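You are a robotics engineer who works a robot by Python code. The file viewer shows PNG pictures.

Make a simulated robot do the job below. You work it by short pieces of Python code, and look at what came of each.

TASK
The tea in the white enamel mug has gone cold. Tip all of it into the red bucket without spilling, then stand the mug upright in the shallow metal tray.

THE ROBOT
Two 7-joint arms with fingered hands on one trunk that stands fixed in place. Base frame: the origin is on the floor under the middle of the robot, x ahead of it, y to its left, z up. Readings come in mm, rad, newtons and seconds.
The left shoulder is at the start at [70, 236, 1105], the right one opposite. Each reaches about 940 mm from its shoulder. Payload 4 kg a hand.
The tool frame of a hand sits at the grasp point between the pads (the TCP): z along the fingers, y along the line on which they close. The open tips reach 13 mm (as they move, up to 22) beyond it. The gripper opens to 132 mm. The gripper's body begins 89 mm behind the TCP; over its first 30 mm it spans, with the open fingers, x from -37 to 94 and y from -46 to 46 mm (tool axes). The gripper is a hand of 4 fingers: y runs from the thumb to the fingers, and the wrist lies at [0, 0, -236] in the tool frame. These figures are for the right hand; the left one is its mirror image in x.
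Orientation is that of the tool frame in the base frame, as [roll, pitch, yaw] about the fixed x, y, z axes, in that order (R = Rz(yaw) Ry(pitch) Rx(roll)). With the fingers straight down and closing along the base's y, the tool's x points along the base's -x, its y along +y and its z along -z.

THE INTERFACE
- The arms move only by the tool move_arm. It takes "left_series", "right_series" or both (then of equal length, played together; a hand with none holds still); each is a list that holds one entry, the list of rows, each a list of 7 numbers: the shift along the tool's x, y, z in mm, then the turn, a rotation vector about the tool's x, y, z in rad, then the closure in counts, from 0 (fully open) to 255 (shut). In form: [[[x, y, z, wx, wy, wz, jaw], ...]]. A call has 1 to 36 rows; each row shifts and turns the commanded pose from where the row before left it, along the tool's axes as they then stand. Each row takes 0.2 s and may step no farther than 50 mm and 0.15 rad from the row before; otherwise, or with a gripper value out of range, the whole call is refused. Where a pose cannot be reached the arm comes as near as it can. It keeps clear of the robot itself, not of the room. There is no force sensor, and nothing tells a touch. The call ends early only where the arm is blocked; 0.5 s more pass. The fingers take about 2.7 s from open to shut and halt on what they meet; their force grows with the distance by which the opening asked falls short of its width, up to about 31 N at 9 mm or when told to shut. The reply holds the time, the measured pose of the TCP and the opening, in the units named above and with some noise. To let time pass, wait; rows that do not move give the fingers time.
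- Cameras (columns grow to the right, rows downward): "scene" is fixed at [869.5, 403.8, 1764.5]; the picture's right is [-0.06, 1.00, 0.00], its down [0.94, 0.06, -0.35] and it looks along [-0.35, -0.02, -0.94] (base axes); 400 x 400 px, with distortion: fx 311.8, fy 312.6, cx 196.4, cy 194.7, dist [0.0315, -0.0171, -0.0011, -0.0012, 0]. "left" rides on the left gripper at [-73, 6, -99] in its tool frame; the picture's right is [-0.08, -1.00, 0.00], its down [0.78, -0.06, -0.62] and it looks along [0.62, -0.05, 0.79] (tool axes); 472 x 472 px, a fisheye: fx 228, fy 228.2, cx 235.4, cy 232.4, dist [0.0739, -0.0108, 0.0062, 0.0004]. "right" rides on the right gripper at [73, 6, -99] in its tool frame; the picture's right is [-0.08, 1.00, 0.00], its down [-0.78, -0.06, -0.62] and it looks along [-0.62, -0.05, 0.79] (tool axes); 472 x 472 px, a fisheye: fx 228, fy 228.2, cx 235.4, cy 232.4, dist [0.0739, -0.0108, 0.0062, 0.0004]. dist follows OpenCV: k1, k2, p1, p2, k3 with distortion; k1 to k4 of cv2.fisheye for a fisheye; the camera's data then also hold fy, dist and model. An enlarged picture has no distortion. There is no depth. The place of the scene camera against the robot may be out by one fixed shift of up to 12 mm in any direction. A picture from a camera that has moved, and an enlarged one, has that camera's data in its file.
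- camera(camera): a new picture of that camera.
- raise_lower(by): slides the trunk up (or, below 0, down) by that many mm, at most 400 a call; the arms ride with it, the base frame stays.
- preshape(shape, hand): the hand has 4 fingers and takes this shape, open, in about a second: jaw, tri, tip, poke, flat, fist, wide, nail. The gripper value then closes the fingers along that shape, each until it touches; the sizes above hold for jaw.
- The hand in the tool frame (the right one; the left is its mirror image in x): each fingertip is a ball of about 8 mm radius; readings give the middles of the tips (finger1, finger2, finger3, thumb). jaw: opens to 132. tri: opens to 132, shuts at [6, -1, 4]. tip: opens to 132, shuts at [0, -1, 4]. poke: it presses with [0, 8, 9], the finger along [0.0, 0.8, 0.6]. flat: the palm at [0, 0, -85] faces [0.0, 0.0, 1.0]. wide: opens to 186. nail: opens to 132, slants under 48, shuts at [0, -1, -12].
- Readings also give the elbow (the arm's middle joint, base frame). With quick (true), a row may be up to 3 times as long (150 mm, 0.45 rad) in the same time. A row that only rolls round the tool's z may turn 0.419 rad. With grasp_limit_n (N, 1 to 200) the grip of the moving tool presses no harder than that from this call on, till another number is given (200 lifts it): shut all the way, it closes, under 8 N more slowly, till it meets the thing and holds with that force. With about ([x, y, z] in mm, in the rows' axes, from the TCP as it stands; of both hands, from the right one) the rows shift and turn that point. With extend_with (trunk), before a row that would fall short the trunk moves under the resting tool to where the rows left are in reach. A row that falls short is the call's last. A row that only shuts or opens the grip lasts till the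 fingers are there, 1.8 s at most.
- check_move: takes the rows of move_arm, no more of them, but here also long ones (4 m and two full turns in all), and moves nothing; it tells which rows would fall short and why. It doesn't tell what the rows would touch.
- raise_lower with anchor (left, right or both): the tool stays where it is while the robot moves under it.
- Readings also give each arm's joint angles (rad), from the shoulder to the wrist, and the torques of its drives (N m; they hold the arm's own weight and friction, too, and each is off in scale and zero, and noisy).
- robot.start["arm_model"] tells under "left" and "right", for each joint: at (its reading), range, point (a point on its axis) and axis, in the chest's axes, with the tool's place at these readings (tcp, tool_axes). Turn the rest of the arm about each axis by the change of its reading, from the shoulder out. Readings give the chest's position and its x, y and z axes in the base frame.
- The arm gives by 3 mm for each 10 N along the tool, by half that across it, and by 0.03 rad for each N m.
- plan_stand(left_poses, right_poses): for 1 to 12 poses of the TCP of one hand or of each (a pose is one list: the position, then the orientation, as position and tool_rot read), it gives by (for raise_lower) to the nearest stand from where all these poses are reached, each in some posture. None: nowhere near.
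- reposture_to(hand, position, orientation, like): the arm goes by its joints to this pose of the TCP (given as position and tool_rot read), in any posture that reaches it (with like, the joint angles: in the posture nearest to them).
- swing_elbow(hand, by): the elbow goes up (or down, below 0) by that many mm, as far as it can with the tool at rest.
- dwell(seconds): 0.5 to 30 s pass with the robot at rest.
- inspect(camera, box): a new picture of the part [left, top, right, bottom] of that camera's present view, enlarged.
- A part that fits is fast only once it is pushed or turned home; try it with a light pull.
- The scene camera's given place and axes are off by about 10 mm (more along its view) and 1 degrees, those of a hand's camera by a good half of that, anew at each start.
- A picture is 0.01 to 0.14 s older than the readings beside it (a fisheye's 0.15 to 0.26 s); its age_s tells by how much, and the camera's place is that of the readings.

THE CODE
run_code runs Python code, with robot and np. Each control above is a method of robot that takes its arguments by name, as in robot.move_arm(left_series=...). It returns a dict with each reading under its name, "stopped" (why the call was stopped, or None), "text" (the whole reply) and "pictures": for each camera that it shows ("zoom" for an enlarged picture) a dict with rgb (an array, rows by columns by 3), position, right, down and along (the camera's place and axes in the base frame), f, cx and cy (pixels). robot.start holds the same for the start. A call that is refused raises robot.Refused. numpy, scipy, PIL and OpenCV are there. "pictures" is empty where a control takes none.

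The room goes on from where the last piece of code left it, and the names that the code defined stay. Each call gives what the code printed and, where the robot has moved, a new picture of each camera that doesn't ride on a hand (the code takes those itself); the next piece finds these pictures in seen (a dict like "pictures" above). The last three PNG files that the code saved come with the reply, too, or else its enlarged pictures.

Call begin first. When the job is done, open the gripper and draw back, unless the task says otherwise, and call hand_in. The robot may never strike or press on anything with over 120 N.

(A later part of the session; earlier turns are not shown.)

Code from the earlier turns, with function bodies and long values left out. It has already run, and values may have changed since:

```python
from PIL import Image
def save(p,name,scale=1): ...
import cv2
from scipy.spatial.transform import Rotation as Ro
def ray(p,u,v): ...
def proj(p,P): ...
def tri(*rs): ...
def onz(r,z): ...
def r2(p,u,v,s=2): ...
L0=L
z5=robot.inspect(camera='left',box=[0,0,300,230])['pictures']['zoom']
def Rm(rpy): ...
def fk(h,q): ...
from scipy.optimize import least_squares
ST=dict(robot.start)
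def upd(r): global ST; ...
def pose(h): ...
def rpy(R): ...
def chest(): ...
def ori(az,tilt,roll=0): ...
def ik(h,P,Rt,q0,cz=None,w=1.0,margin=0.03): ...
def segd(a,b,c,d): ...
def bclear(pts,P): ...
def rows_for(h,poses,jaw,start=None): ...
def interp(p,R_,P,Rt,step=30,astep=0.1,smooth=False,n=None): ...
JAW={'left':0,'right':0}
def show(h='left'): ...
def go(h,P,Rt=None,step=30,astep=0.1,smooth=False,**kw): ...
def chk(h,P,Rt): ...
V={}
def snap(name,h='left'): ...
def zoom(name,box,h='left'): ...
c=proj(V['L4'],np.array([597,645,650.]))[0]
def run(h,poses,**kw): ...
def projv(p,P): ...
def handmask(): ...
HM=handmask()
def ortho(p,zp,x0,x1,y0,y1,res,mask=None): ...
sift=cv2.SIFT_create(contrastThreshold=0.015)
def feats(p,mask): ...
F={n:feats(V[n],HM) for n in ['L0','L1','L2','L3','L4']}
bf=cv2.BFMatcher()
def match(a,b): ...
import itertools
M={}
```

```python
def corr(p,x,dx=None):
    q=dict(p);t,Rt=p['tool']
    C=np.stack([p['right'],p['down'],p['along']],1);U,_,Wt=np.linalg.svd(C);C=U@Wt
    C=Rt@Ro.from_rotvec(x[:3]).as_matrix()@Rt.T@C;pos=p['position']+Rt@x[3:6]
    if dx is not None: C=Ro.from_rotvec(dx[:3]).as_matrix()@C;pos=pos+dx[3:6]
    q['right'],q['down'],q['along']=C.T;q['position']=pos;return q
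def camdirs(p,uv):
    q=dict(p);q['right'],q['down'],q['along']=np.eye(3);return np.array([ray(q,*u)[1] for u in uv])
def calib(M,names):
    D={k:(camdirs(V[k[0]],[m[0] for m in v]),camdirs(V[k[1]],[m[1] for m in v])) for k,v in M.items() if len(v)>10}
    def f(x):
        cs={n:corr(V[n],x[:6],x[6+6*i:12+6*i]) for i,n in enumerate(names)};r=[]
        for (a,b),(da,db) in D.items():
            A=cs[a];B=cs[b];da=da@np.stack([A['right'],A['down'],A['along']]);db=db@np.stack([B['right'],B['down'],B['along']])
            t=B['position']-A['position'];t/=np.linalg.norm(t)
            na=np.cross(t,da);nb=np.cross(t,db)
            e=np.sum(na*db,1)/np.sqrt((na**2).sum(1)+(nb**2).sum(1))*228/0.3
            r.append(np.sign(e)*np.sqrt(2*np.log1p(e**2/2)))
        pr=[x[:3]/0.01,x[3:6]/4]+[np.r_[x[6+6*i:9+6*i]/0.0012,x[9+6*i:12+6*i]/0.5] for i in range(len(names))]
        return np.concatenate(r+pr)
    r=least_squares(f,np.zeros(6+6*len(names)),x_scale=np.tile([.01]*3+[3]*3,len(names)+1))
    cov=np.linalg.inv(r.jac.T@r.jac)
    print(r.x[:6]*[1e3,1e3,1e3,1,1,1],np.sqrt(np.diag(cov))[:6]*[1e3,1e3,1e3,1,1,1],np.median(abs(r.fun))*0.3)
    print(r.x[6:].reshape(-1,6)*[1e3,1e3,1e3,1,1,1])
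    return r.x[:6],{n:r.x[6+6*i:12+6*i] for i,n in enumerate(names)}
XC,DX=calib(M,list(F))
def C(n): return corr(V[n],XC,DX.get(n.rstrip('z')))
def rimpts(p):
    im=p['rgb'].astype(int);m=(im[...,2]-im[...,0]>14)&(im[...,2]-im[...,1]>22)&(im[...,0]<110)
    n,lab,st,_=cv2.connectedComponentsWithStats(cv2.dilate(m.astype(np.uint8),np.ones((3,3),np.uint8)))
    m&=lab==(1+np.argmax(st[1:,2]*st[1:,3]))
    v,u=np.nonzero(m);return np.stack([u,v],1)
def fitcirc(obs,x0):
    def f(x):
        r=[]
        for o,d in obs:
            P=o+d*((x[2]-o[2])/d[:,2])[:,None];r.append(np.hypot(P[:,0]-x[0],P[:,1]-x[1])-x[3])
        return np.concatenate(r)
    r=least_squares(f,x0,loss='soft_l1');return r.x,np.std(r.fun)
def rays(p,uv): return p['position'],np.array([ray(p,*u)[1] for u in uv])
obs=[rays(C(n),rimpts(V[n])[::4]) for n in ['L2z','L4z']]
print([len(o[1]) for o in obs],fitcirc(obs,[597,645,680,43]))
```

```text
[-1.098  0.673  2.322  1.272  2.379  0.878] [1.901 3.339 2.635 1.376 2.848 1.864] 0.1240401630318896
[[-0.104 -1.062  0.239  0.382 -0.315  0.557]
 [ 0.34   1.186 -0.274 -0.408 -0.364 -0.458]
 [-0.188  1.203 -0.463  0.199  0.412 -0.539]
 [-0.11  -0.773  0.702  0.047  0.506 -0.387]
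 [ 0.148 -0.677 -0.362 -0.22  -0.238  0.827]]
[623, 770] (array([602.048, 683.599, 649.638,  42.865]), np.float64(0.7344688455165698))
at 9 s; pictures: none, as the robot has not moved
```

```python
from PIL import ImageDraw
def circ(c,r,n=60):
    t=np.linspace(0,2*np.pi,n);return np.stack([c[0]+r*np.cos(t),c[1]+r*np.sin(t),np.full(n,c[2])],1)
def overlay(p,curves,sc=2,box=None):
    im=Image.fromarray(p['rgb']);im=im.resize((im.width*sc,im.height*sc),Image.LANCZOS);d=ImageDraw.Draw(im)
    for cv in curves:
        uv=(proj(p,np.array(cv,float))+.5)*sc-.5
        if len(uv)==1: d.ellipse([uv[0,0]-3,uv[0,1]-3,uv[0,0]+3,uv[0,1]+3],outline=(0,255,0))
        else: d.line([tuple(u) for u in uv],fill=(0,255,0))
    return im.crop(box) if box else im
z5['tool']=L0['tool'];V['L0z']=z5
obs3=obs+[rays(C('L0z'),rimpts(z5))]
print(len(obs3[2][1]),fitcirc(obs3,[597,645,680,43]))
# bucket outer rim points
bo={'L1':[(358,75),(368,40),(395,8),(604,85),(595,50),(570,20),(366,105),(400,142),(450,162),(500,165),(550,150),(590,120)],
    'L2':[(486,100),(497,68),(530,48),(580,42),(640,52),(700,80),(750,125),(774,175),(765,210),(720,235),(660,236),(600,220),(540,185),(500,140)],
    'L4':[(417,85),(430,58),(470,40),(530,35),(600,46),(660,70),(705,110),(719,145),(705,168),(660,184),(600,183),(530,167),(470,140),(430,110)]}
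ob=[rays(C(n),(np.array(u)+.5)/2-.5) for n,u in bo.items()]
bk,e=fitcirc(ob,[805,640,820,125]);print('bucket',bk,e)
print('tray')
TR=[]
for pts in [dict(L0=(611,66),L1=(615,428),L2=(636,605),L4=(579,676)),dict(L0=(590,134),L1=(579,481),L2=(586,657),L4=(506,719)),dict(L0=(682,171),L1=(648,530)),dict(L0=(706,106),L1=(681,479))]:
    P,e=tri(*[r2(C(n),*u) for n,u in pts.items()]);print(P,e,onz(r2(C('L1'),*pts['L1']),25));TR.append(P)
print('tie',tri(r2(C('L0'),246,278),r2(C('L4'),22,452)))
print('end',tri(r2(C('L0'),580,175),r2(C('L1'),565,512),r2(C('L2'),565,685),r2(C('L4'),475,738)))
print('handle',tri(r2(C('L2z'),530,843),r2(C('L4z'),400,770),r2(C('L0z'),623,325)))
print('block corner',tri(r2(C('L2z'),0,315),r2(C('L4z'),135,268)), tri(r2(C('L2'),408,478),r2(C('L4'),303,432)))
print('cloth',tri(r2(C('L2z'),443,42),r2(C('L4z'),598,108)))
mg=np.array([602,683.6,649.6])
ims=[overlay(C(n),[circ(mg,43),circ(mg-[0,0,85],41),circ(bk[:3],bk[3])]) for n in ['L1','L3']]
ims[0].save('a.png');ims[1].save('b.png');overlay(C('L4z'),[circ(mg,43),circ(mg-[0,0,85],41),circ(mg-[0,0,40],39)]).save('c.png')
```

```text
12 (array([602.05 , 683.601, 649.635,  42.866]), np.float64(0.7332740124740531))
bucket [812.871 648.168 833.28  121.089] 2.7527126865311646
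tray
[663.423 144.578  30.275] [3.1, 5.0, 4.3, 1.4] [665.101 137.636  25.   ]
[493.871 176.78   37.984] [0.8, 1.3, 1.1, 2.2] [495.413 172.925  25.   ]
[449.95  -87.921  -5.061] [2.2, 2.2] [448.792 -71.17   25.   ]
[613.963 -79.34   75.706] [3.8, 3.8] [ 617.158 -103.887   25.   ]
tie (array([286.022, 710.335, 713.846]), [11.7, 11.7])
end (array([407.676, 178.904,  27.943]), [16.0, 4.6, 9.4, 10.9])
handle (array([551.428, 635.019, 614.035]), [2.0, 1.0, 2.8])
block corner (array([578.773, 809.208, 574.038]), [0.7, 0.7]) (array([512.781, 644.393, 582.9  ]), [1.6, 1.6])
cloth (array([686.836, 767.977, 594.888]), [0.0, 0.0])
at 9 s; pictures: a.png, b.png, c.png
```

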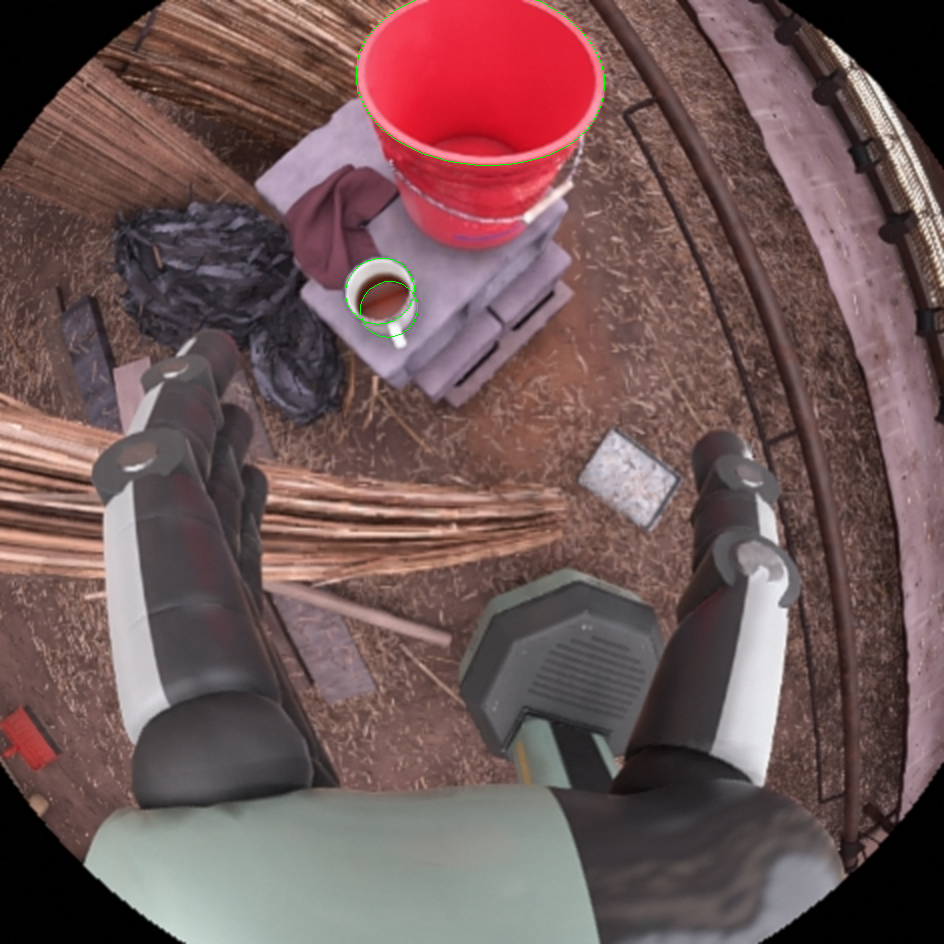

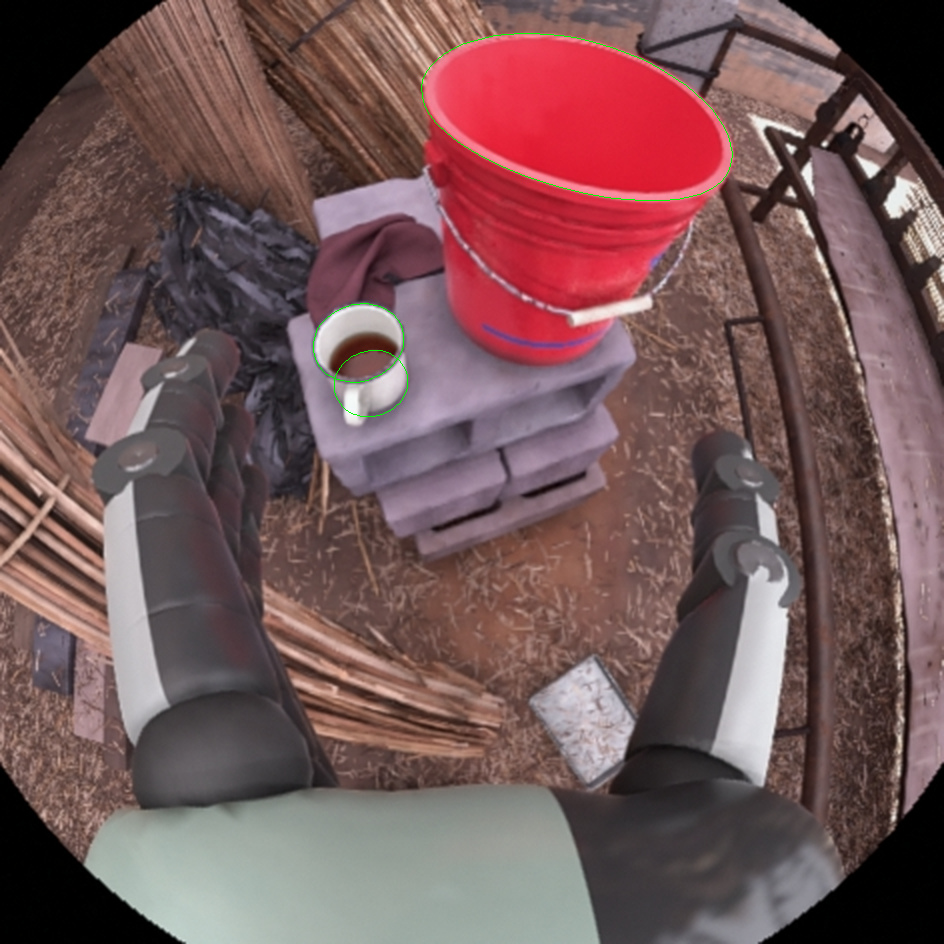

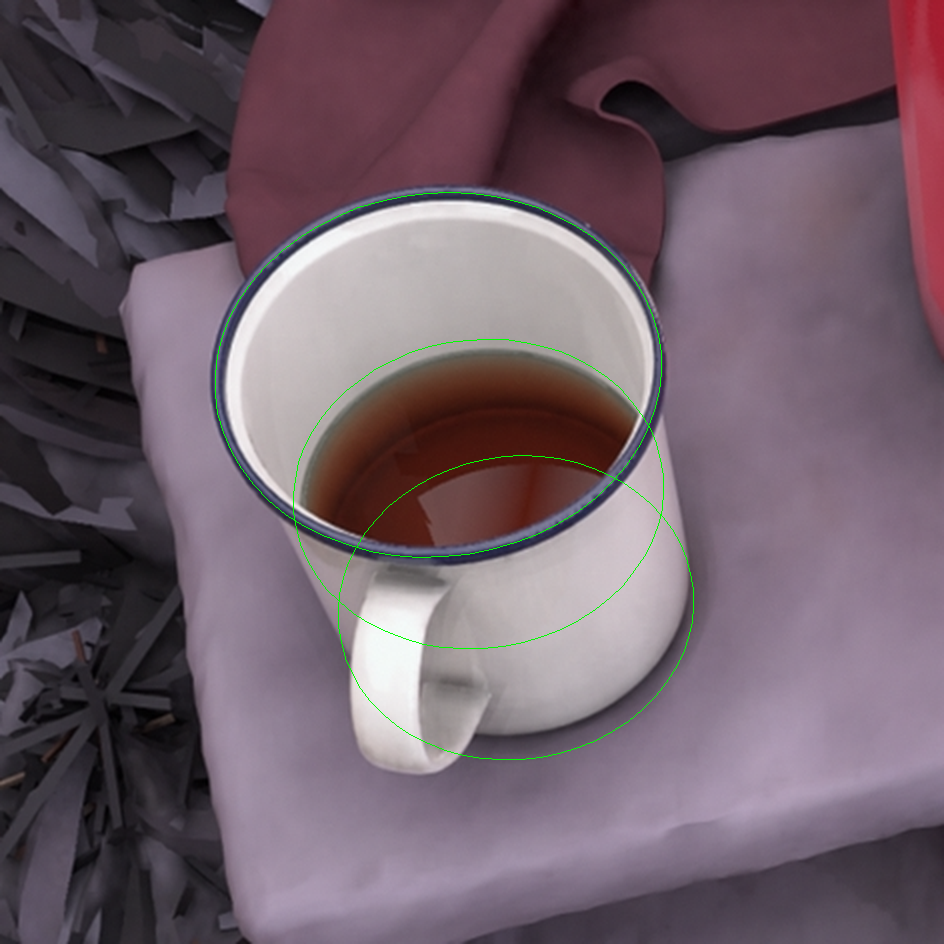

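```python
B0=np.array([407,179,40.]);B1=np.array([290,705,665.]);B2=B0+(B1-B0)*2.2
TILT=30
def mugpose(az,th):
    a=np.array([np.cos(np.radians(az)),np.sin(np.radians(az)),0])
    return Ro.from_rotvec(a*np.radians(th)).as_matrix()@ori(az,TILT)
U_t=ori(0,TILT).T@np.array([0,0,1.])
def pourpose(lip,az,th,sg=1):
    Rt=mugpose(az,sg*th);lt=34*U_t+np.array([0,-44.*sg,0])
    return np.array(lip)-Rt@lt,Rt
def track(poses,q,cz,w=3):
    for i,(P,Rt) in enumerate(poses):
        q,e,pts=ik('left',P,Rt,q,cz=cz,w=w)
        print(q,round(e,1),pts[3].round(),bclear(pts,P))
    return q
for sg,q0 in [(1,[0.1,0.3,0.5,1.436,0.047,-0.586,1.8]),(-1,[0.979,1.257,-1.822,1.432,0.195,-0.697,-2.6])]:
    print('sg',sg)
    ps=[(np.array([602,684,616.]),ori(43,TILT)),(np.array([590,670,780.]),ori(43,TILT)),(np.array([590,670,930.]),ori(43,TILT))]+[pourpose([800,645,z_],30,th,sg) for th,z_ in [(0,960),(30,920),(60,885),(90,885),(110,895),(130,915)]]
    q=track(ps,np.array(q0),1050)
    print(' tray')
    track([(np.array([600,400,930.]),ori(15,TILT)),(np.array([600,100,800.]),ori(0,TILT))],np.array(q0),1050)
    track([(np.array([555,35,z_]),ori(-5,TILT)) for z_ in (450,300,150,48)],np.array(q0),720)
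print('pipe',tri(r2(C('L2'),745,228),r2(C('L4'),735,190)),tri(r2(C('L2'),716,270),r2(C('L4'),735,347),r2(C('L1'),626,112),r2(C('L3'),727,323)))
print('base',tri(r2(C('L0'),605,228),r2(C('L1'),568,570)))
```

```text
sg 1
[ 0.145  0.308  0.481  1.387  0.106 -0.647  1.79 ] 0.0 [146. 355. 731.] [352, 215, 225]
[ 0.19   0.354  0.528  1.771  0.065 -1.089  1.763] 0.0 [159. 371. 741.] [340, 294, 301]
[ 0.445  0.46   0.523  1.863  0.014 -1.437  1.712] 0.0 [227. 404. 787.] [318, 318, 375]
[ 0.91   0.473  0.366  1.12  -0.095 -1.065  1.602] 0.1 [330. 404. 886.] [374, 374, 478]
[ 0.851  0.654 -0.107  1.117  0.127 -1.032  1.472] 0.0 [301. 445. 890.] [344, 344, 497]
[ 0.937  0.763 -0.647  1.038  0.424 -1.016  1.256] 0.0 [299. 462. 914.] [346, 346, 505]
[ 1.094  0.756 -1.125  0.899  0.693 -0.995  0.935] 0.0 [320. 454. 937.] [369, 369, 515]
[ 1.169  0.725 -1.381  0.799  0.814 -0.954  0.725] 0.0 [332. 443. 946.] [384, 384, 512]
[ 1.224  0.71  -1.589  0.732  0.891 -0.894  0.515] 0.0 [338. 439. 953.] [393, 393, 504]
 tray
[ 0.406  0.021  0.347  2.291 -0.017 -1.637  1.454] 0.1 [236. 254. 743.] [405, 405, 506]
[ 0.776  0.689 -1.183  2.204  0.155 -1.47   2.69 ] 0.5 [281. 434. 854.] [329, 329, 609]
[-0.068 -0.371 -0.627  2.19   1.112 -0.842  0.533] 0.3 [ 75.  93. 402.] [422, 398, 411]
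[-0.241 -0.187 -0.494  1.925  0.555 -0.602  1.161] 0.1 [ 18. 157. 385.] [424, 333, 314]
[-0.192 -0.148 -0.404  1.474  0.365 -0.249  1.433] 0.0 [ 35. 172. 379.] [401, 247, 218]
[-0.043 -0.181 -0.344  1.001  0.311  0.053  1.55 ] 0.1 [ 87. 163. 379.] [364, 186, 157]
sg -1
[ 1.036  1.259 -1.782  1.388  0.024 -0.758 -2.63 ] 0.0 [185. 557. 975.] [324, 223, 225]
[ 1.262  1.521 -1.567  1.756 -0.447 -0.848 -2.582] 0.1 [ 118.  581. 1035.] [362, 306, 301]
[ 1.516  1.533 -1.329  1.792 -1.031 -0.791 -2.438] 0.1 [ 115.  582. 1055.] [373, 359, 375]
[ 1.582  0.949 -1.445  1.022 -0.696 -0.548 -2.874] 0.1 [ 299.  500. 1056.] [410, 410, 546]
[ 1.417  1.05  -1.297  1.073 -0.514 -0.292 -2.564] 0.0 [ 270.  522. 1028.] [373, 372, 493]
[ 1.185  1.108 -1.144  1.072 -0.237 -0.033 -2.218] 0.0 [244. 534. 994.] [344, 334, 432]
[ 0.961  1.093 -0.936  1.024  0.03   0.16  -1.843] 0.0 [232. 533. 961.] [325, 304, 390]
[ 0.836  1.036 -0.771  0.978  0.185  0.24  -1.602] 0.0 [232. 524. 935.] [316, 290, 372]
[ 0.755  0.955 -0.6    0.945  0.299  0.274 -1.383] 0.0 [238. 509. 911.] [311, 285, 367]
 tray
[ 1.667  1.357 -1.436  2.25  -1.21  -0.774 -2.181] 0.2 [ 175.  569. 1064.] [371, 371, 506]
[ 0.68   0.519 -0.789  2.16  -1.118 -1.493 -2.685] 0.5 [285. 389. 821.] [342, 342, 609]
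[ 0.878  0.585 -1.28   2.224 -0.455 -1.542 -2.972] 0.4 [313. 403. 531.] [146, 146, 411]
[ 1.396  0.345 -2.285  1.942 -0.03  -1.399 -2.49 ] 0.2 [398. 331. 642.] [280, 280, 314]
[ 1.147  0.132 -2.536  1.474  0.363 -1.253 -2.581] 0.2 [377. 264. 554.] [268, 247, 218]
[ 0.858  0.031 -2.536  0.988  0.397 -1.048 -2.564] 0.1 [318. 229. 473.] [244, 186, 157]
pipe (array([856.924, 520.409, 796.763]), [21.0, 21.0]) (array([1465.559,  459.148,  170.78 ]), [3.3, 2.3, 3.6, 3.4])
base (array([272.587, 111.745,  68.166]), [3.4, 3.4])
at 9 s; pictures: none, as the robot has not moved
```

```python
go('left',(560,500,1050),ori(35,35))
Pt=np.array([600,480,1050.]);Rt=ori(30,20)
qt,e,pts=ik('left',Pt,Rt,np.array([0.6,0.5,0.3,1.9,0,-1.3,1.7]));print(qt,e,pts[3])
q0=np.array(ST['left_joint angles']);c,A=chest()
for t in np.linspace(0,1,11):
    p,_,pts=fk('left',q0+(qt-q0)*t);print((c+p).round(),(c+pts[3]).round(),(c+pts[5]).round(),bclear(c+pts,c+p))
```

```text
t 10.3 left [561.6, 499.4, 1049.9] [-3.141, 0.956, -2.526] w 132.0 q [-0.159, 2.154, 0.328, 2.164, -1.194, -0.408, -1.71] elb [130.5, 520.7, 1297.4] chest 1104.0
[ 0.378  0.472  0.211  2.238  0.066 -1.537  1.872] 0.0038478250019624237 [211.237 397.881 830.668]
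[ 558.  497. 1054.] [ 130.  518. 1298.] [ 399.  385. 1190.] [561, 560, 501]
[ 582.  487. 1062.] [ 115.  548. 1250.] [ 396.  398. 1179.] [513, 513, 525]
[ 601.  479. 1078.] [ 104.  569. 1198.] [ 395.  407. 1168.] [468, 468, 545]
[ 613.  478. 1099.] [ 100.  580. 1142.] [ 395.  411. 1159.] [429, 429, 551]
[ 618.  484. 1119.] [ 101.  581. 1085.] [ 395.  411. 1151.] [396, 396, 551]
[ 617.  494. 1133.] [ 109.  572. 1029.] [ 396.  409. 1145.] [369, 369, 549]
[ 612.  506. 1137.] [122. 554. 976.] [ 398.  405. 1140.] [348, 348, 548]
[ 605.  516. 1129.] [140. 527. 928.] [ 400.  398. 1137.] [335, 335, 546]
[ 600.  518. 1110.] [162. 491. 887.] [ 403.  390. 1135.] [330, 330, 540]
[ 598.  507. 1083.] [187. 448. 855.] [ 405.  380. 1133.] [336, 336, 534]
[ 600.  480. 1053.] [212. 398. 832.] [ 408.  369. 1133.] [353, 353, 534]
at 10 s; pictures: scene
```

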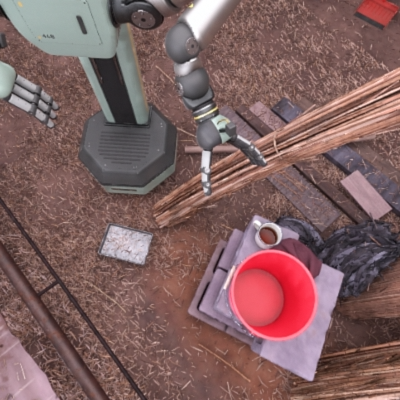

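```python
upd(robot.reposture_to(hand='left',position=[float(x) for x in Pt],orientation=rpy(Rt),like=[float(x) for x in qt]));show()
r=upd(robot.raise_lower(by=-50));show()
def chkp(h,poses):
    return robot.check_move(**{h+'_series':[rows_for(h,poses,JAW[h])]})['text']
ps=[(np.array([590,670,960.]),ori(43,TILT))]+[pourpose([800,645,z_],30,th,1) for th,z_ in [(0,960),(30,920),(60,885),(90,885),(110,895),(130,915)]]
print(chkp('left',ps+ps[::-1][1:]))
```

```text
t 12.1 left [599.7, 479.1, 1049.6] [3.136, 1.222, -2.622] w 132.0 q [-0.258, 2.26, 0.206, 2.225, -0.909, -0.775, -1.705] elb [154.8, 497.1, 1316.1] chest 1104.9
t 13.3 left [600.1, 478.8, 1001.9] [3.138, 1.222, -2.62] w 132.0 q [-0.253, 2.258, 0.206, 2.225, -0.909, -0.773, -1.709] elb [155.4, 500.7, 1266.8] chest 1054.3
left hand would fall short: row 4, 5, 6, 7, 8, 9, 10 (row 4: joint 1, 2 at its end (1 is at the shoulder); short by 2.0 mm and 0.105 rad; another posture of the arm reaches the last pose; with extend_with the robot looks for a place from which the rows are in reach)
left fingertips at the last pose, as now bent (base frame): [[551.0, 736.0, 975.0], [543.0, 728.0, 955.0], [534.0, 721.0, 935.0], [644.0, 618.0, 956.0]]
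at 13 s; pictures: scene
```

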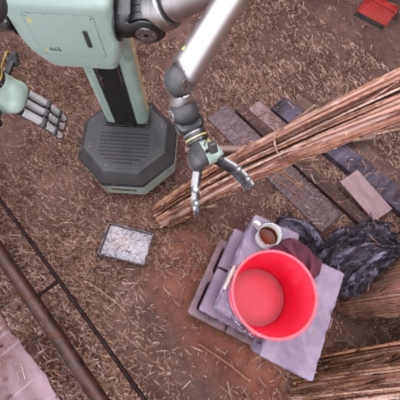

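```python
go('left',(630,520,1030),ori(30,25))
r=upd(robot.swing_elbow(hand='left',by=-250));print(r['text'][:300]);show()
```

```text
t 14.3 left [629.9, 521.1, 1028.8] [-3.135, 1.135, -2.61] w 132.0 q [-0.201, 2.224, 0.195, 2.023, -0.831, -0.536, -1.927] elb [144.0, 511.0, 1265.0] chest 1054.3
t: 16.7
left_position: [629.9, 521.4, 1028.4]
left_tool_rot: [-3.135, 1.135, -2.611]
left_width: 132.0
left_shape: jaw
left_fingertips: [[-22.8, 73.8, 4.7], [0.3, 74.5, 4.2], [23.2, 74.1, 5.1], [0.0, -75.3, 4.2]]
left_joint angles: [-1.075, 1.812, 1.461, 1.974, -1.299, -0.759, -2.189]
left_joint tor
t 16.7 left [629.9, 521.4, 1028.4] [-3.135, 1.135, -2.611] w 132.0 q [-1.075, 1.812, 1.461, 1.974, -1.299, -0.759, -2.189] elb [170.6, 564.7, 1108.6] chest 1054.1
at 17 s; pictures: scene
```

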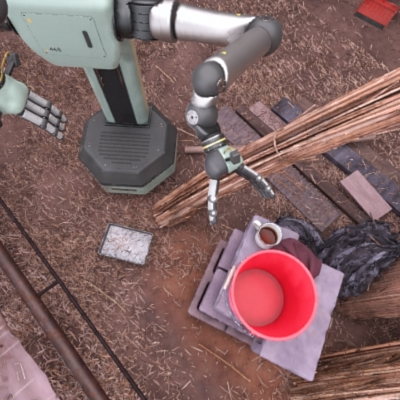

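```python
Pt=np.array([660,540,1030.]);Rt=ori(30,15)
qt,e,pts=ik('left',Pt,Rt,np.array([0.7,0.5,0.3,1.7,0,-1.1,1.7]));print(qt,e,pts[3])
try:
    r=upd(robot.reposture_to(hand='left',position=[float(x) for x in Pt],orientation=rpy(Rt),like=[float(x) for x in qt]));print(r['text'])
except robot.Refused as ex: print(ex)
show()
```

```text
[ 0.533  0.417  0.28   1.991  0.038 -1.328  1.739] 0.00189577110981075 [256.046 384.827 798.983]
it found no way there; nothing moved
t 16.7 left [629.9, 521.4, 1028.4] [-3.135, 1.135, -2.611] w 132.0 q [-1.075, 1.812, 1.461, 1.974, -1.299, -0.759, -2.189] elb [170.6, 564.7, 1108.6] chest 1054.1
at 17 s; pictures: scene
```

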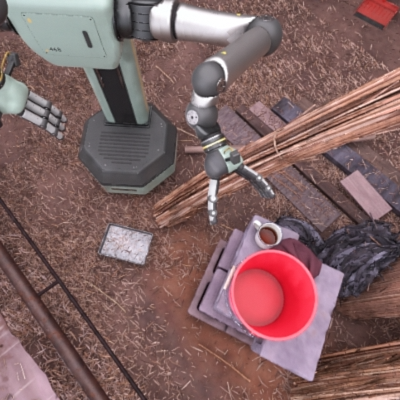

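```python
def jpath(q0,q1,n=11,h='left'):
    c,A=chest();q0=np.array(q0);q1=np.array(q1)
    for t in np.linspace(0,1,n):
        p,_,pts=fk(h,q0+(q1-q0)*t);print((c+p).round(),(c+pts[3]).round(),(c+pts[5]).round(),bclear(c+pts,c+p))
jpath(ST['left_joint angles'],qt)
def fkb(q,h='left'):
    c,A=chest();p,R_,pts=fk(h,q);return c+A@p,A@R_
qa=np.array(ST['left_joint angles']);qa[6]=1.5
print(fkb(qa))
```

```text
[ 629.  519. 1033.] [ 172.  566. 1107.] [ 442.  412. 1132.] [399, 399, 519]
[ 607.  581. 1068.] [ 127.  579. 1090.] [ 419.  457. 1142.] [392, 392, 491]
[ 579.  635. 1088.] [  89.  584. 1060.] [ 396.  496. 1143.] [385, 384, 456]
[ 551.  680. 1093.] [  63.  583. 1020.] [ 375.  527. 1133.] [377, 370, 418]
[ 529.  712. 1083.] [ 52. 575. 973.] [ 362.  548. 1116.] [367, 352, 383]
[ 518.  729. 1062.] [ 55. 559. 923.] [ 358.  558. 1095.] [353, 334, 358]
[ 522.  729. 1037.] [ 74. 536. 877.] [ 365.  555. 1075.] [336, 320, 348]
[ 542.  710. 1014.] [107. 507. 838.] [ 383.  540. 1060.] [319, 311, 359]
[ 575.  671. 1002.] [152. 471. 810.] [ 409.  513. 1057.] [307, 307, 392]
[ 617.  614. 1007.] [203. 431. 797.] [ 437.  474. 1067.] [311, 311, 446]
[ 660.  540. 1033.] [257. 385. 800.] [ 462.  426. 1093.] [335, 335, 516]
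(array([ 628.505,  519.423, 1030.392]), array([[ 0.051,  0.615,  0.787],
       [ 0.631, -0.631,  0.452],
       [ 0.774,  0.473, -0.421]]))
at 17 s; pictures: none, as the robot has not moved
```

```python
def repost(q,h='left'):
    P,Rt=fkb(q,h)
    try:
        r=upd(robot.reposture_to(hand=h,position=[float(x) for x in P],orientation=rpy(Rt),like=[float(x) for x in q]))
    except robot.Refused as ex: print(ex)
    print('asked',np.array(q));show(h)
q0=np.array(ST['left_joint angles']);qm=(q0+qt)/2
qm,e,_=ik('left',np.array([560,650,1070.]),fkb(qm)[1],qm)
jpath(q0,qm,6);jpath(qm,qt,6)
repost(qm)
if np.abs(np.array(ST['left_joint angles'])-qm).max()<0.6: repost(qt)
```

```text
[ 629.  519. 1033.] [ 172.  566. 1107.] [ 442.  412. 1132.] [399, 399, 519]
[ 597.  592. 1078.] [ 122.  579. 1090.] [ 413.  459. 1144.] [393, 393, 486]
[ 563.  646. 1097.] [  87.  585. 1053.] [ 389.  492. 1140.] [382, 381, 447]
[ 540.  677. 1094.] [  75.  581. 1003.] [ 376.  509. 1125.] [364, 361, 416]
[ 539.  679. 1080.] [ 88. 568. 950.] [ 381.  505. 1110.] [340, 339, 407]
[ 560.  650. 1073.] [127. 546. 906.] [ 400.  479. 1106.] [314, 314, 431]
[ 560.  650. 1073.] [127. 546. 906.] [ 400.  479. 1106.] [314, 314, 431]
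[ 576.  639. 1059.] [148. 523. 872.] [ 410.  476. 1099.] [304, 304, 439]
[ 595.  624. 1048.] [172. 495. 844.] [ 422.  470. 1095.] [300, 300, 452]
[ 616.  602. 1039.] [199. 462. 822.] [ 435.  459. 1092.] [302, 302, 469]
[ 638.  574. 1034.] [228. 425. 808.] [ 448.  445. 1091.] [314, 314, 490]
[ 660.  540. 1033.] [257. 385. 800.] [ 462.  426. 1093.] [335, 335, 516]
asked [ 0.181  1.061  0.463  2.054 -0.707 -1.299 -0.217]
t 21.0 left [561.0, 650.1, 1069.8] [-2.614, -1.407, 0.283] w 132.0 q [0.641, 1.642, -0.332, 2.04, -1.005, -1.098, 0.677] elb [85.9, 580.2, 1081.5] chest 1053.1
at 21 s; pictures: scene
```

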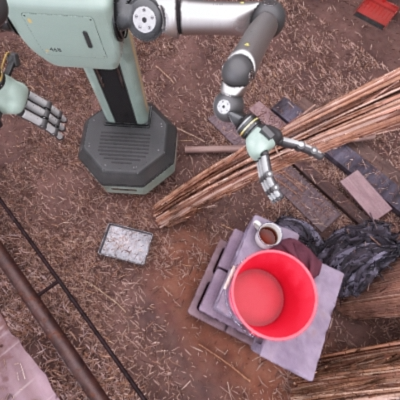

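```python
jpath(ST['left_joint angles'],qt,6)
r=upd(robot.swing_elbow(hand='left',by=-250));show()
repost(qt)
```

```text
[ 557.  648. 1075.] [  85.  583. 1084.] [ 397.  478. 1107.] [400, 397, 432]
[ 618.  580. 1088.] [ 133.  577. 1018.] [ 431.  438. 1111.] [350, 350, 503]
[ 649.  538. 1107.] [177. 553. 953.] [ 450.  412. 1121.] [317, 317, 543]
[ 661.  525. 1112.] [213. 511. 893.] [ 458.  404. 1127.] [303, 303, 557]
[ 663.  531. 1089.] [239. 454. 841.] [ 461.  411. 1120.] [310, 310, 547]
[ 659.  540. 1032.] [256. 385. 799.] [ 461.  426. 1092.] [335, 335, 515]
t 24.9 left [561.3, 651.2, 1069.4] [-2.605, -1.405, 0.274] w 132.0 q [2.719, 1.635, -2.334, 2.039, -1.005, -1.141, 0.545] elb [89.9, 582.6, 1046.4] chest 1055.0
it found no way there; nothing moved
asked [ 0.533  0.417  0.28   1.991  0.038 -1.328  1.739]
t 24.9 left [561.3, 651.2, 1069.4] [-2.605, -1.405, 0.274] w 132.0 q [2.719, 1.635, -2.334, 2.039, -1.005, -1.141, 0.545] elb [89.9, 582.6, 1046.4] chest 1055.0
at 25 s; pictures: scene
```

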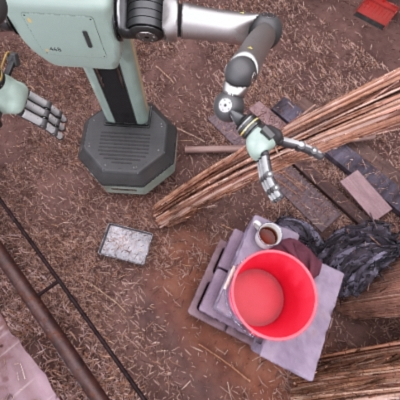

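```python
q0=np.array(ST['left_joint angles'])
q1=np.array([1.2,0.9,-1.0,1.35,-0.5,-0.7,0.8])
print(fkb(q1));jpath(q0,q1,8)
```

```text
(array([844.032, 439.817, 923.578]), array([[ 0.073,  0.433,  0.898],
       [ 0.787, -0.579,  0.216],
       [ 0.613,  0.691, -0.383]]))
[ 557.  649. 1075.] [  89.  585. 1048.] [ 396.  478. 1107.] [378, 377, 431]
[ 587.  651. 1099.] [ 107.  582. 1079.] [ 423.  484. 1128.] [389, 389, 462]
[ 631.  634. 1113.] [ 137.  576. 1100.] [ 457.  477. 1143.] [396, 396, 503]
[ 683.  601. 1113.] [ 174.  565. 1107.] [ 496.  460. 1147.] [399, 399, 544]
[ 736.  558. 1094.] [ 214.  551. 1098.] [ 537.  438. 1138.] [399, 399, 576]
[ 783.  512. 1056.] [ 250.  534. 1074.] [ 575.  416. 1113.] [395, 395, 594]
[ 821.  471. 1000.] [ 279.  514. 1036.] [ 608.  398. 1073.] [385, 385, 597]
[844. 440. 927.] [296. 492. 987.] [ 632.  389. 1016.] [371, 371, 583]
at 25 s; pictures: none, as the robot has not moved
```

```python
q1=np.array([1.35,0.8,-0.9,1.3,-0.3,-0.8,1.0])
print(fkb(q1));jpath(q0,q1,8)
repost(q1)
```

```text
(array([ 871.806,  434.617, 1117.485]), array([[-0.257,  0.162,  0.953],
       [ 0.931, -0.223,  0.289],
       [ 0.259,  0.961, -0.093]]))
[ 557.  649. 1075.] [  89.  585. 1048.] [ 396.  478. 1107.] [378, 377, 431]
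[ 589.  650. 1128.] [ 109.  582. 1084.] [ 424.  481. 1146.] [392, 392, 479]
[ 634.  626. 1173.] [ 141.  573. 1110.] [ 458.  469. 1179.] [403, 403, 538]
[ 687.  586. 1203.] [ 182.  560. 1122.] [ 497.  445. 1202.] [411, 411, 594]
[ 741.  536. 1214.] [ 225.  542. 1118.] [ 537.  416. 1212.] [418, 418, 637]
[ 791.  489. 1206.] [ 267.  520. 1099.] [ 577.  390. 1207.] [421, 421, 668]
[ 836.  453. 1176.] [ 302.  496. 1065.] [ 613.  372. 1184.] [419, 419, 683]
[ 872.  434. 1121.] [ 327.  469. 1019.] [ 646.  366. 1142.] [412, 412, 678]
asked [ 1.35  0.8  -0.9   1.3  -0.3  -0.8   1.  ]
t 28.5 left [872.5, 435.4, 1115.9] [1.672, -0.265, 1.838] w 132.0 q [1.436, 0.841, -1.033, 1.316, -0.339, -0.787, 1.122] elb [319.1, 478.0, 1036.4] chest 1052.9
at 29 s; pictures: scene
```

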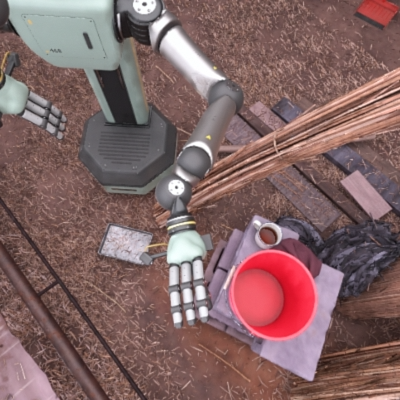

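```python
r=upd(robot.swing_elbow(hand='left',by=-170));show()
go('left',(760,520,1060),ori(25,25))
q=np.array(ST['left_joint angles'])
ps=[(np.array([590,670,960.]),ori(43,TILT))]+[pourpose([800,645,z_],30,th,1) for th,z_ in [(0,960),(30,920),(60,885),(90,885),(110,895),(130,915)]]
print(chkp('left',ps+ps[::-1][1:]+[(np.array([602,684,616.]),ori(43,TILT))]))
```

```text
t 30.7 left [871.9, 435.2, 1117.1] [1.668, -0.262, 1.838] w 132.0 q [1.028, 0.229, 0.049, 1.335, 0.103, -0.897, -0.264] elb [375.8, 312.8, 903.8] chest 1052.8
t 35.0 left [760.0, 519.6, 1059.2] [-3.14, 1.136, -2.7] w 132.0 q [1.154, 0.028, 0.335, 1.468, 1.127, -1.166, 0.311] elb [398.4, 254.1, 940.9] chest 1054.0
every row is in reach
left fingertips at the last pose, as now bent (base frame): [[562.0, 749.0, 635.0], [554.0, 742.0, 615.0], [545.0, 734.0, 595.0], [655.0, 631.0, 615.0]]
at 35 s; pictures: scene
```

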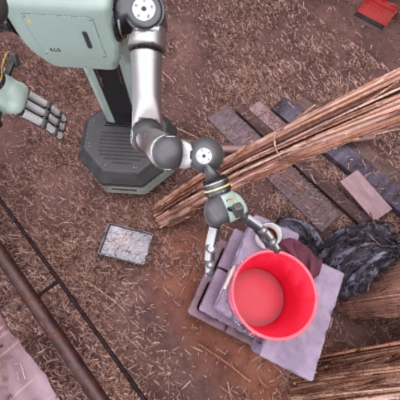

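```python
print(chk('right',(640,60,1000),ori(60,50)))
go('right',(640,60,1000),ori(60,50))
def path(h,keys,step=30,astep=0.1):
    p,R_=pose(h);out=[]
    for P,Rt in keys:
        out+=interp(p,R_,np.array(P,float),Rt,step,astep);p,R_=np.array(P,float),Rt
    return out
prof=[(0,960),(30,925),(50,895),(90,890),(110,900),(130,920)]
def lipz(th): return np.interp(th,*zip(*prof))
for ths in ([0,15,30,45,60],[75,90],[110,130]):
    run('left',path('left',[pourpose([800,645,lipz(t)+70],30,t) for t in ths]))
robot.dwell(seconds=0.5)
save(snap('R1','right'),'a.png',2)
save(snap('L5'),'b.png',2)
```

```text
every row is in reach
right fingertips at the last pose, as now bent (base frame): [[567.0, 84.0, 982.0], [576.0, 99.0, 997.0], [585.0, 115.0, 1012.0], [705.0, 24.0, 997.0]]
t 38.6 right [638.7, 60.0, 1001.1] [3.138, 0.696, -2.098] w 131.6 q [2.25, 0.368, -2.026, 1.592, -0.611, 0.41, 0.489] elb [339.7, -332.0, 1254.1] chest 1054.5
t 42.6 left [773.5, 689.8, 985.9] [1.858, 0.444, 2.689] w 132.0 q [1.044, 0.312, 0.133, 0.997, 0.815, -0.654, 0.126] elb [372.9, 345.9, 913.7] chest 1054.0
t 44.2 left [783.9, 674.1, 1004.3] [1.571, 0.001, 2.612] w 132.0 q [0.986, 0.375, -0.112, 0.941, 0.859, -0.466, -0.07] elb [356.7, 357.3, 901.6] chest 1054.0
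t 46.2 left [801.6, 643.6, 1044.7] [1.171, -0.588, 2.748] w 132.0 q [0.967, 0.485, -0.407, 0.887, 0.873, -0.264, -0.386] elb [343.2, 387.8, 902.1] chest 1054.0
at 47 s; pictures: scene, a.png, b.png
```

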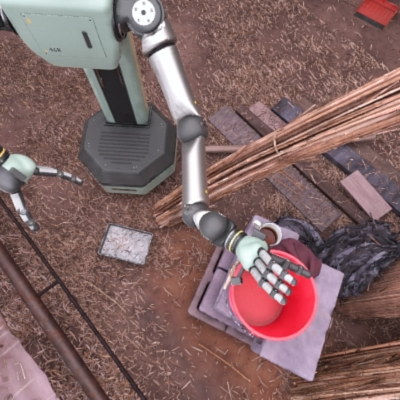

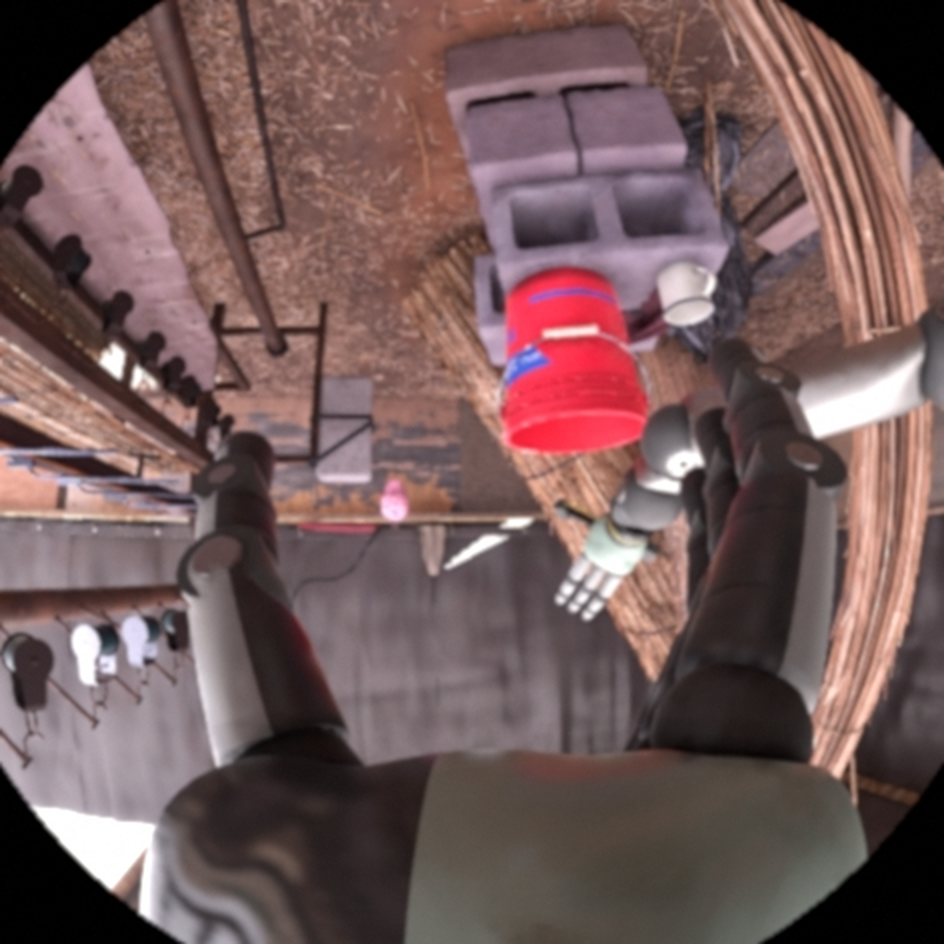

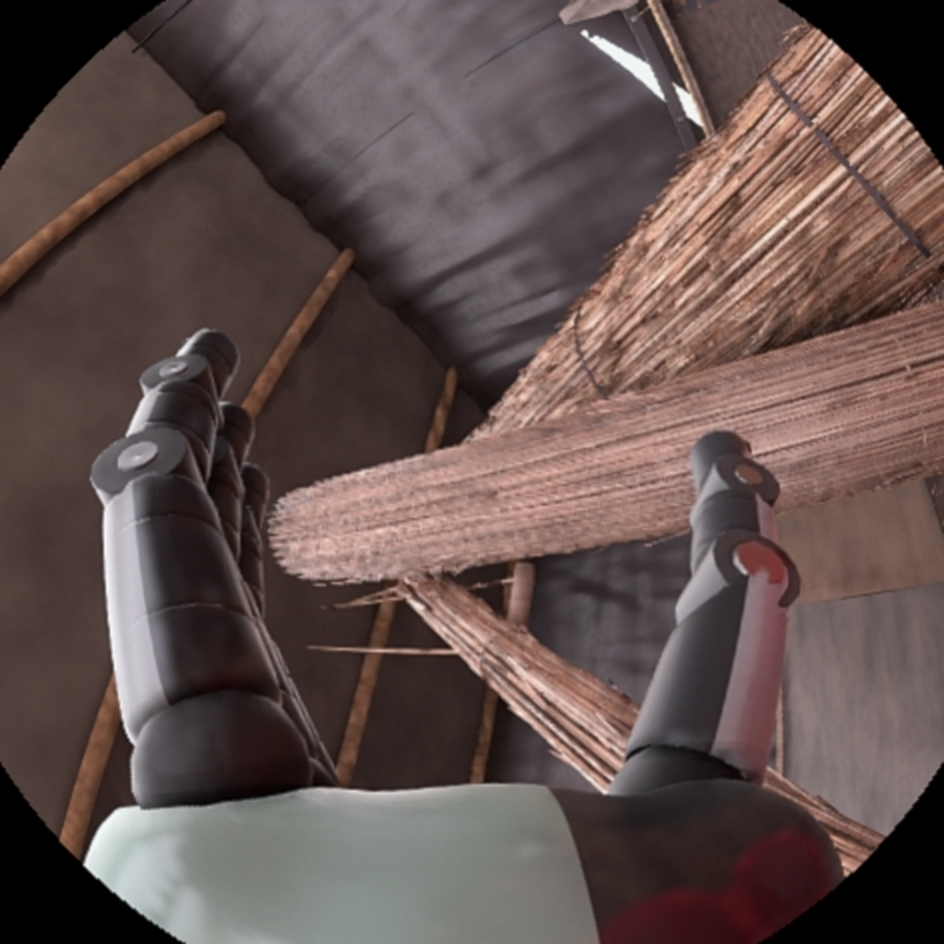

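```python
run('left',path('left',[pourpose([800,645,lipz(t)+70],30,t) for t in (110,90,60,30,0)]))
AZ=43
G=np.array([602,683.6,616.]);RG=ori(AZ,TILT)
keys=[(np.array([600,640,990.]),RG),(G-110*RG[:,2]+[0,0,110],RG)]
print(chkp('left',keys+[(G-110*RG[:,2],RG),(G,RG)]))
run('left',path('left',keys))
def armclear():
    c,A=chest();p,_,pts=fk('left',ST['left_joint angles']);print('bundle',bclear(c+pts,c+p),'j5',(c+pts[4]).round(),'wrist',(c+pts[5]).round())
armclear()
robot.dwell(seconds=0.5)
save(snap('L6'),'a.png',2)
c=proj(C('L6'),mg-[0,0,30])[0];save(zoom('L6z',[c[0]-70,c[1]-70,c[0]+70,c[1]+70]),'b.png',2)
```

```text
t 52.2 left [777.2, 684.0, 996.5] [3.14, 1.048, -2.623] w 132.0 q [1.295, 0.209, 0.695, 1.031, 0.695, -0.974, 0.461] elb [395.5, 326.4, 986.5] chest 1054.4
every row is in reach
left fingertips at the last pose, as now bent (base frame): [[564.0, 748.0, 633.0], [555.0, 740.0, 613.0], [547.0, 732.0, 593.0], [657.0, 630.0, 614.0]]
t 56.4 left [531.4, 617.7, 782.1] [-3.141, 1.049, -2.393] w 132.0 q [0.267, -0.051, 0.691, 2.042, 0.4, -1.114, 1.068] elb [184.4, 236.7, 724.7] chest 1054.3
bundle [420, 342, 281] j5 [358. 411. 868.] wrist [380. 477. 904.]
at 57 s; pictures: scene, a.png, b.png
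```

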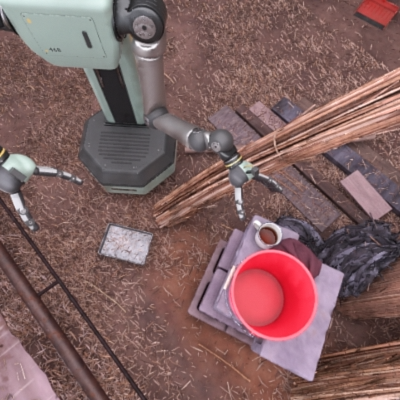

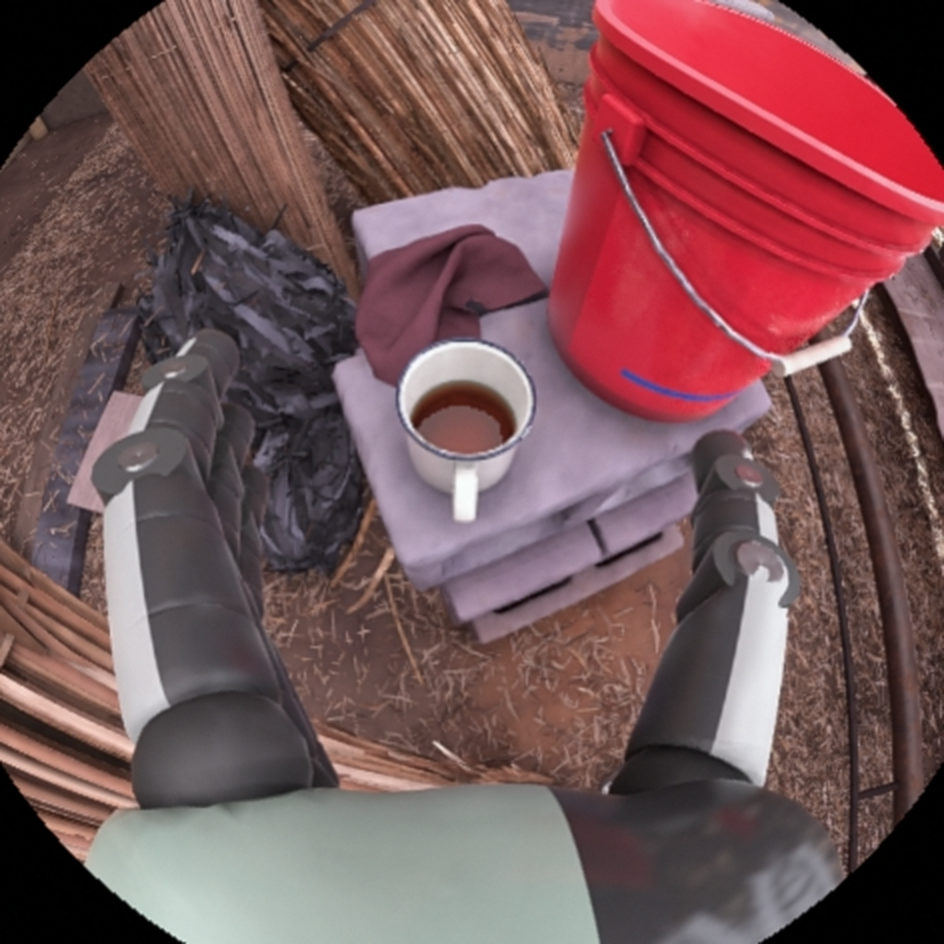

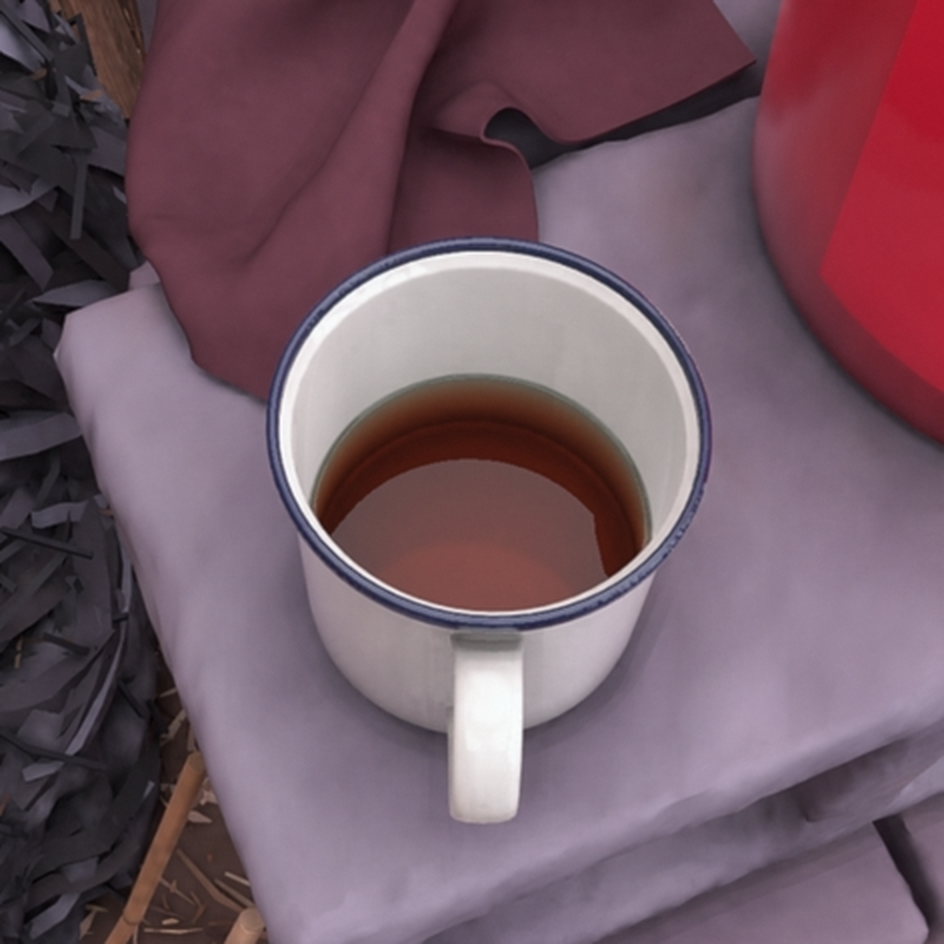

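```python
go('left',G-100*RG[:,2]+[0,0,15],RG,step=20);armclear()
robot.dwell(seconds=0.5)
save(snap('L7'),'a.png',2)
c=proj(C('L7'),mg-[0,0,25])[0];save(zoom('L7z',[c[0]-100,c[1]-100,c[0]+100,c[1]+100]),'b.png',2)
for ns in (['L6z','L7z'],['L2z','L4z','L6z','L7z']):
    obs=[rays(C(n),rimpts(V[n])[::4]) for n in ns];print([len(o[1]) for o in obs],fitcirc(obs,[597,645,680,43]))
print('cloth edge',tri(r2(C('L2z'),145,357),r2(C('L6z'),193,360)))
print('corner',tri(r2(C('L2z'),0,315),r2(C('L4z'),135,268),r2(C('L6z'),66,318)))
```

```text
t 58.4 left [539.3, 622.2, 679.9] [-3.14, 1.047, -2.394] w 132.0 q [0.239, -0.159, 0.85, 1.847, 0.112, -0.834, 1.206] elb [174.8, 202.9, 724.1] chest 1054.5
bundle [449, 274, 235] j5 [349. 417. 780.] wrist [388. 482. 801.]
[568, 528] (array([603.947, 684.252, 645.67 ,  43.536]), np.float64(0.7817806719512954))
[623, 770, 568, 528] (array([602.243, 683.504, 648.817,  42.908]), np.float64(0.9466318754246917))
cloth edge (array([594.45 , 780.104, 568.758]), [0.7, 0.7])
corner (array([578.588, 809.518, 573.195]), [1.1, 0.4, 0.8])
at 59 s; pictures: scene, a.png, b.png
```

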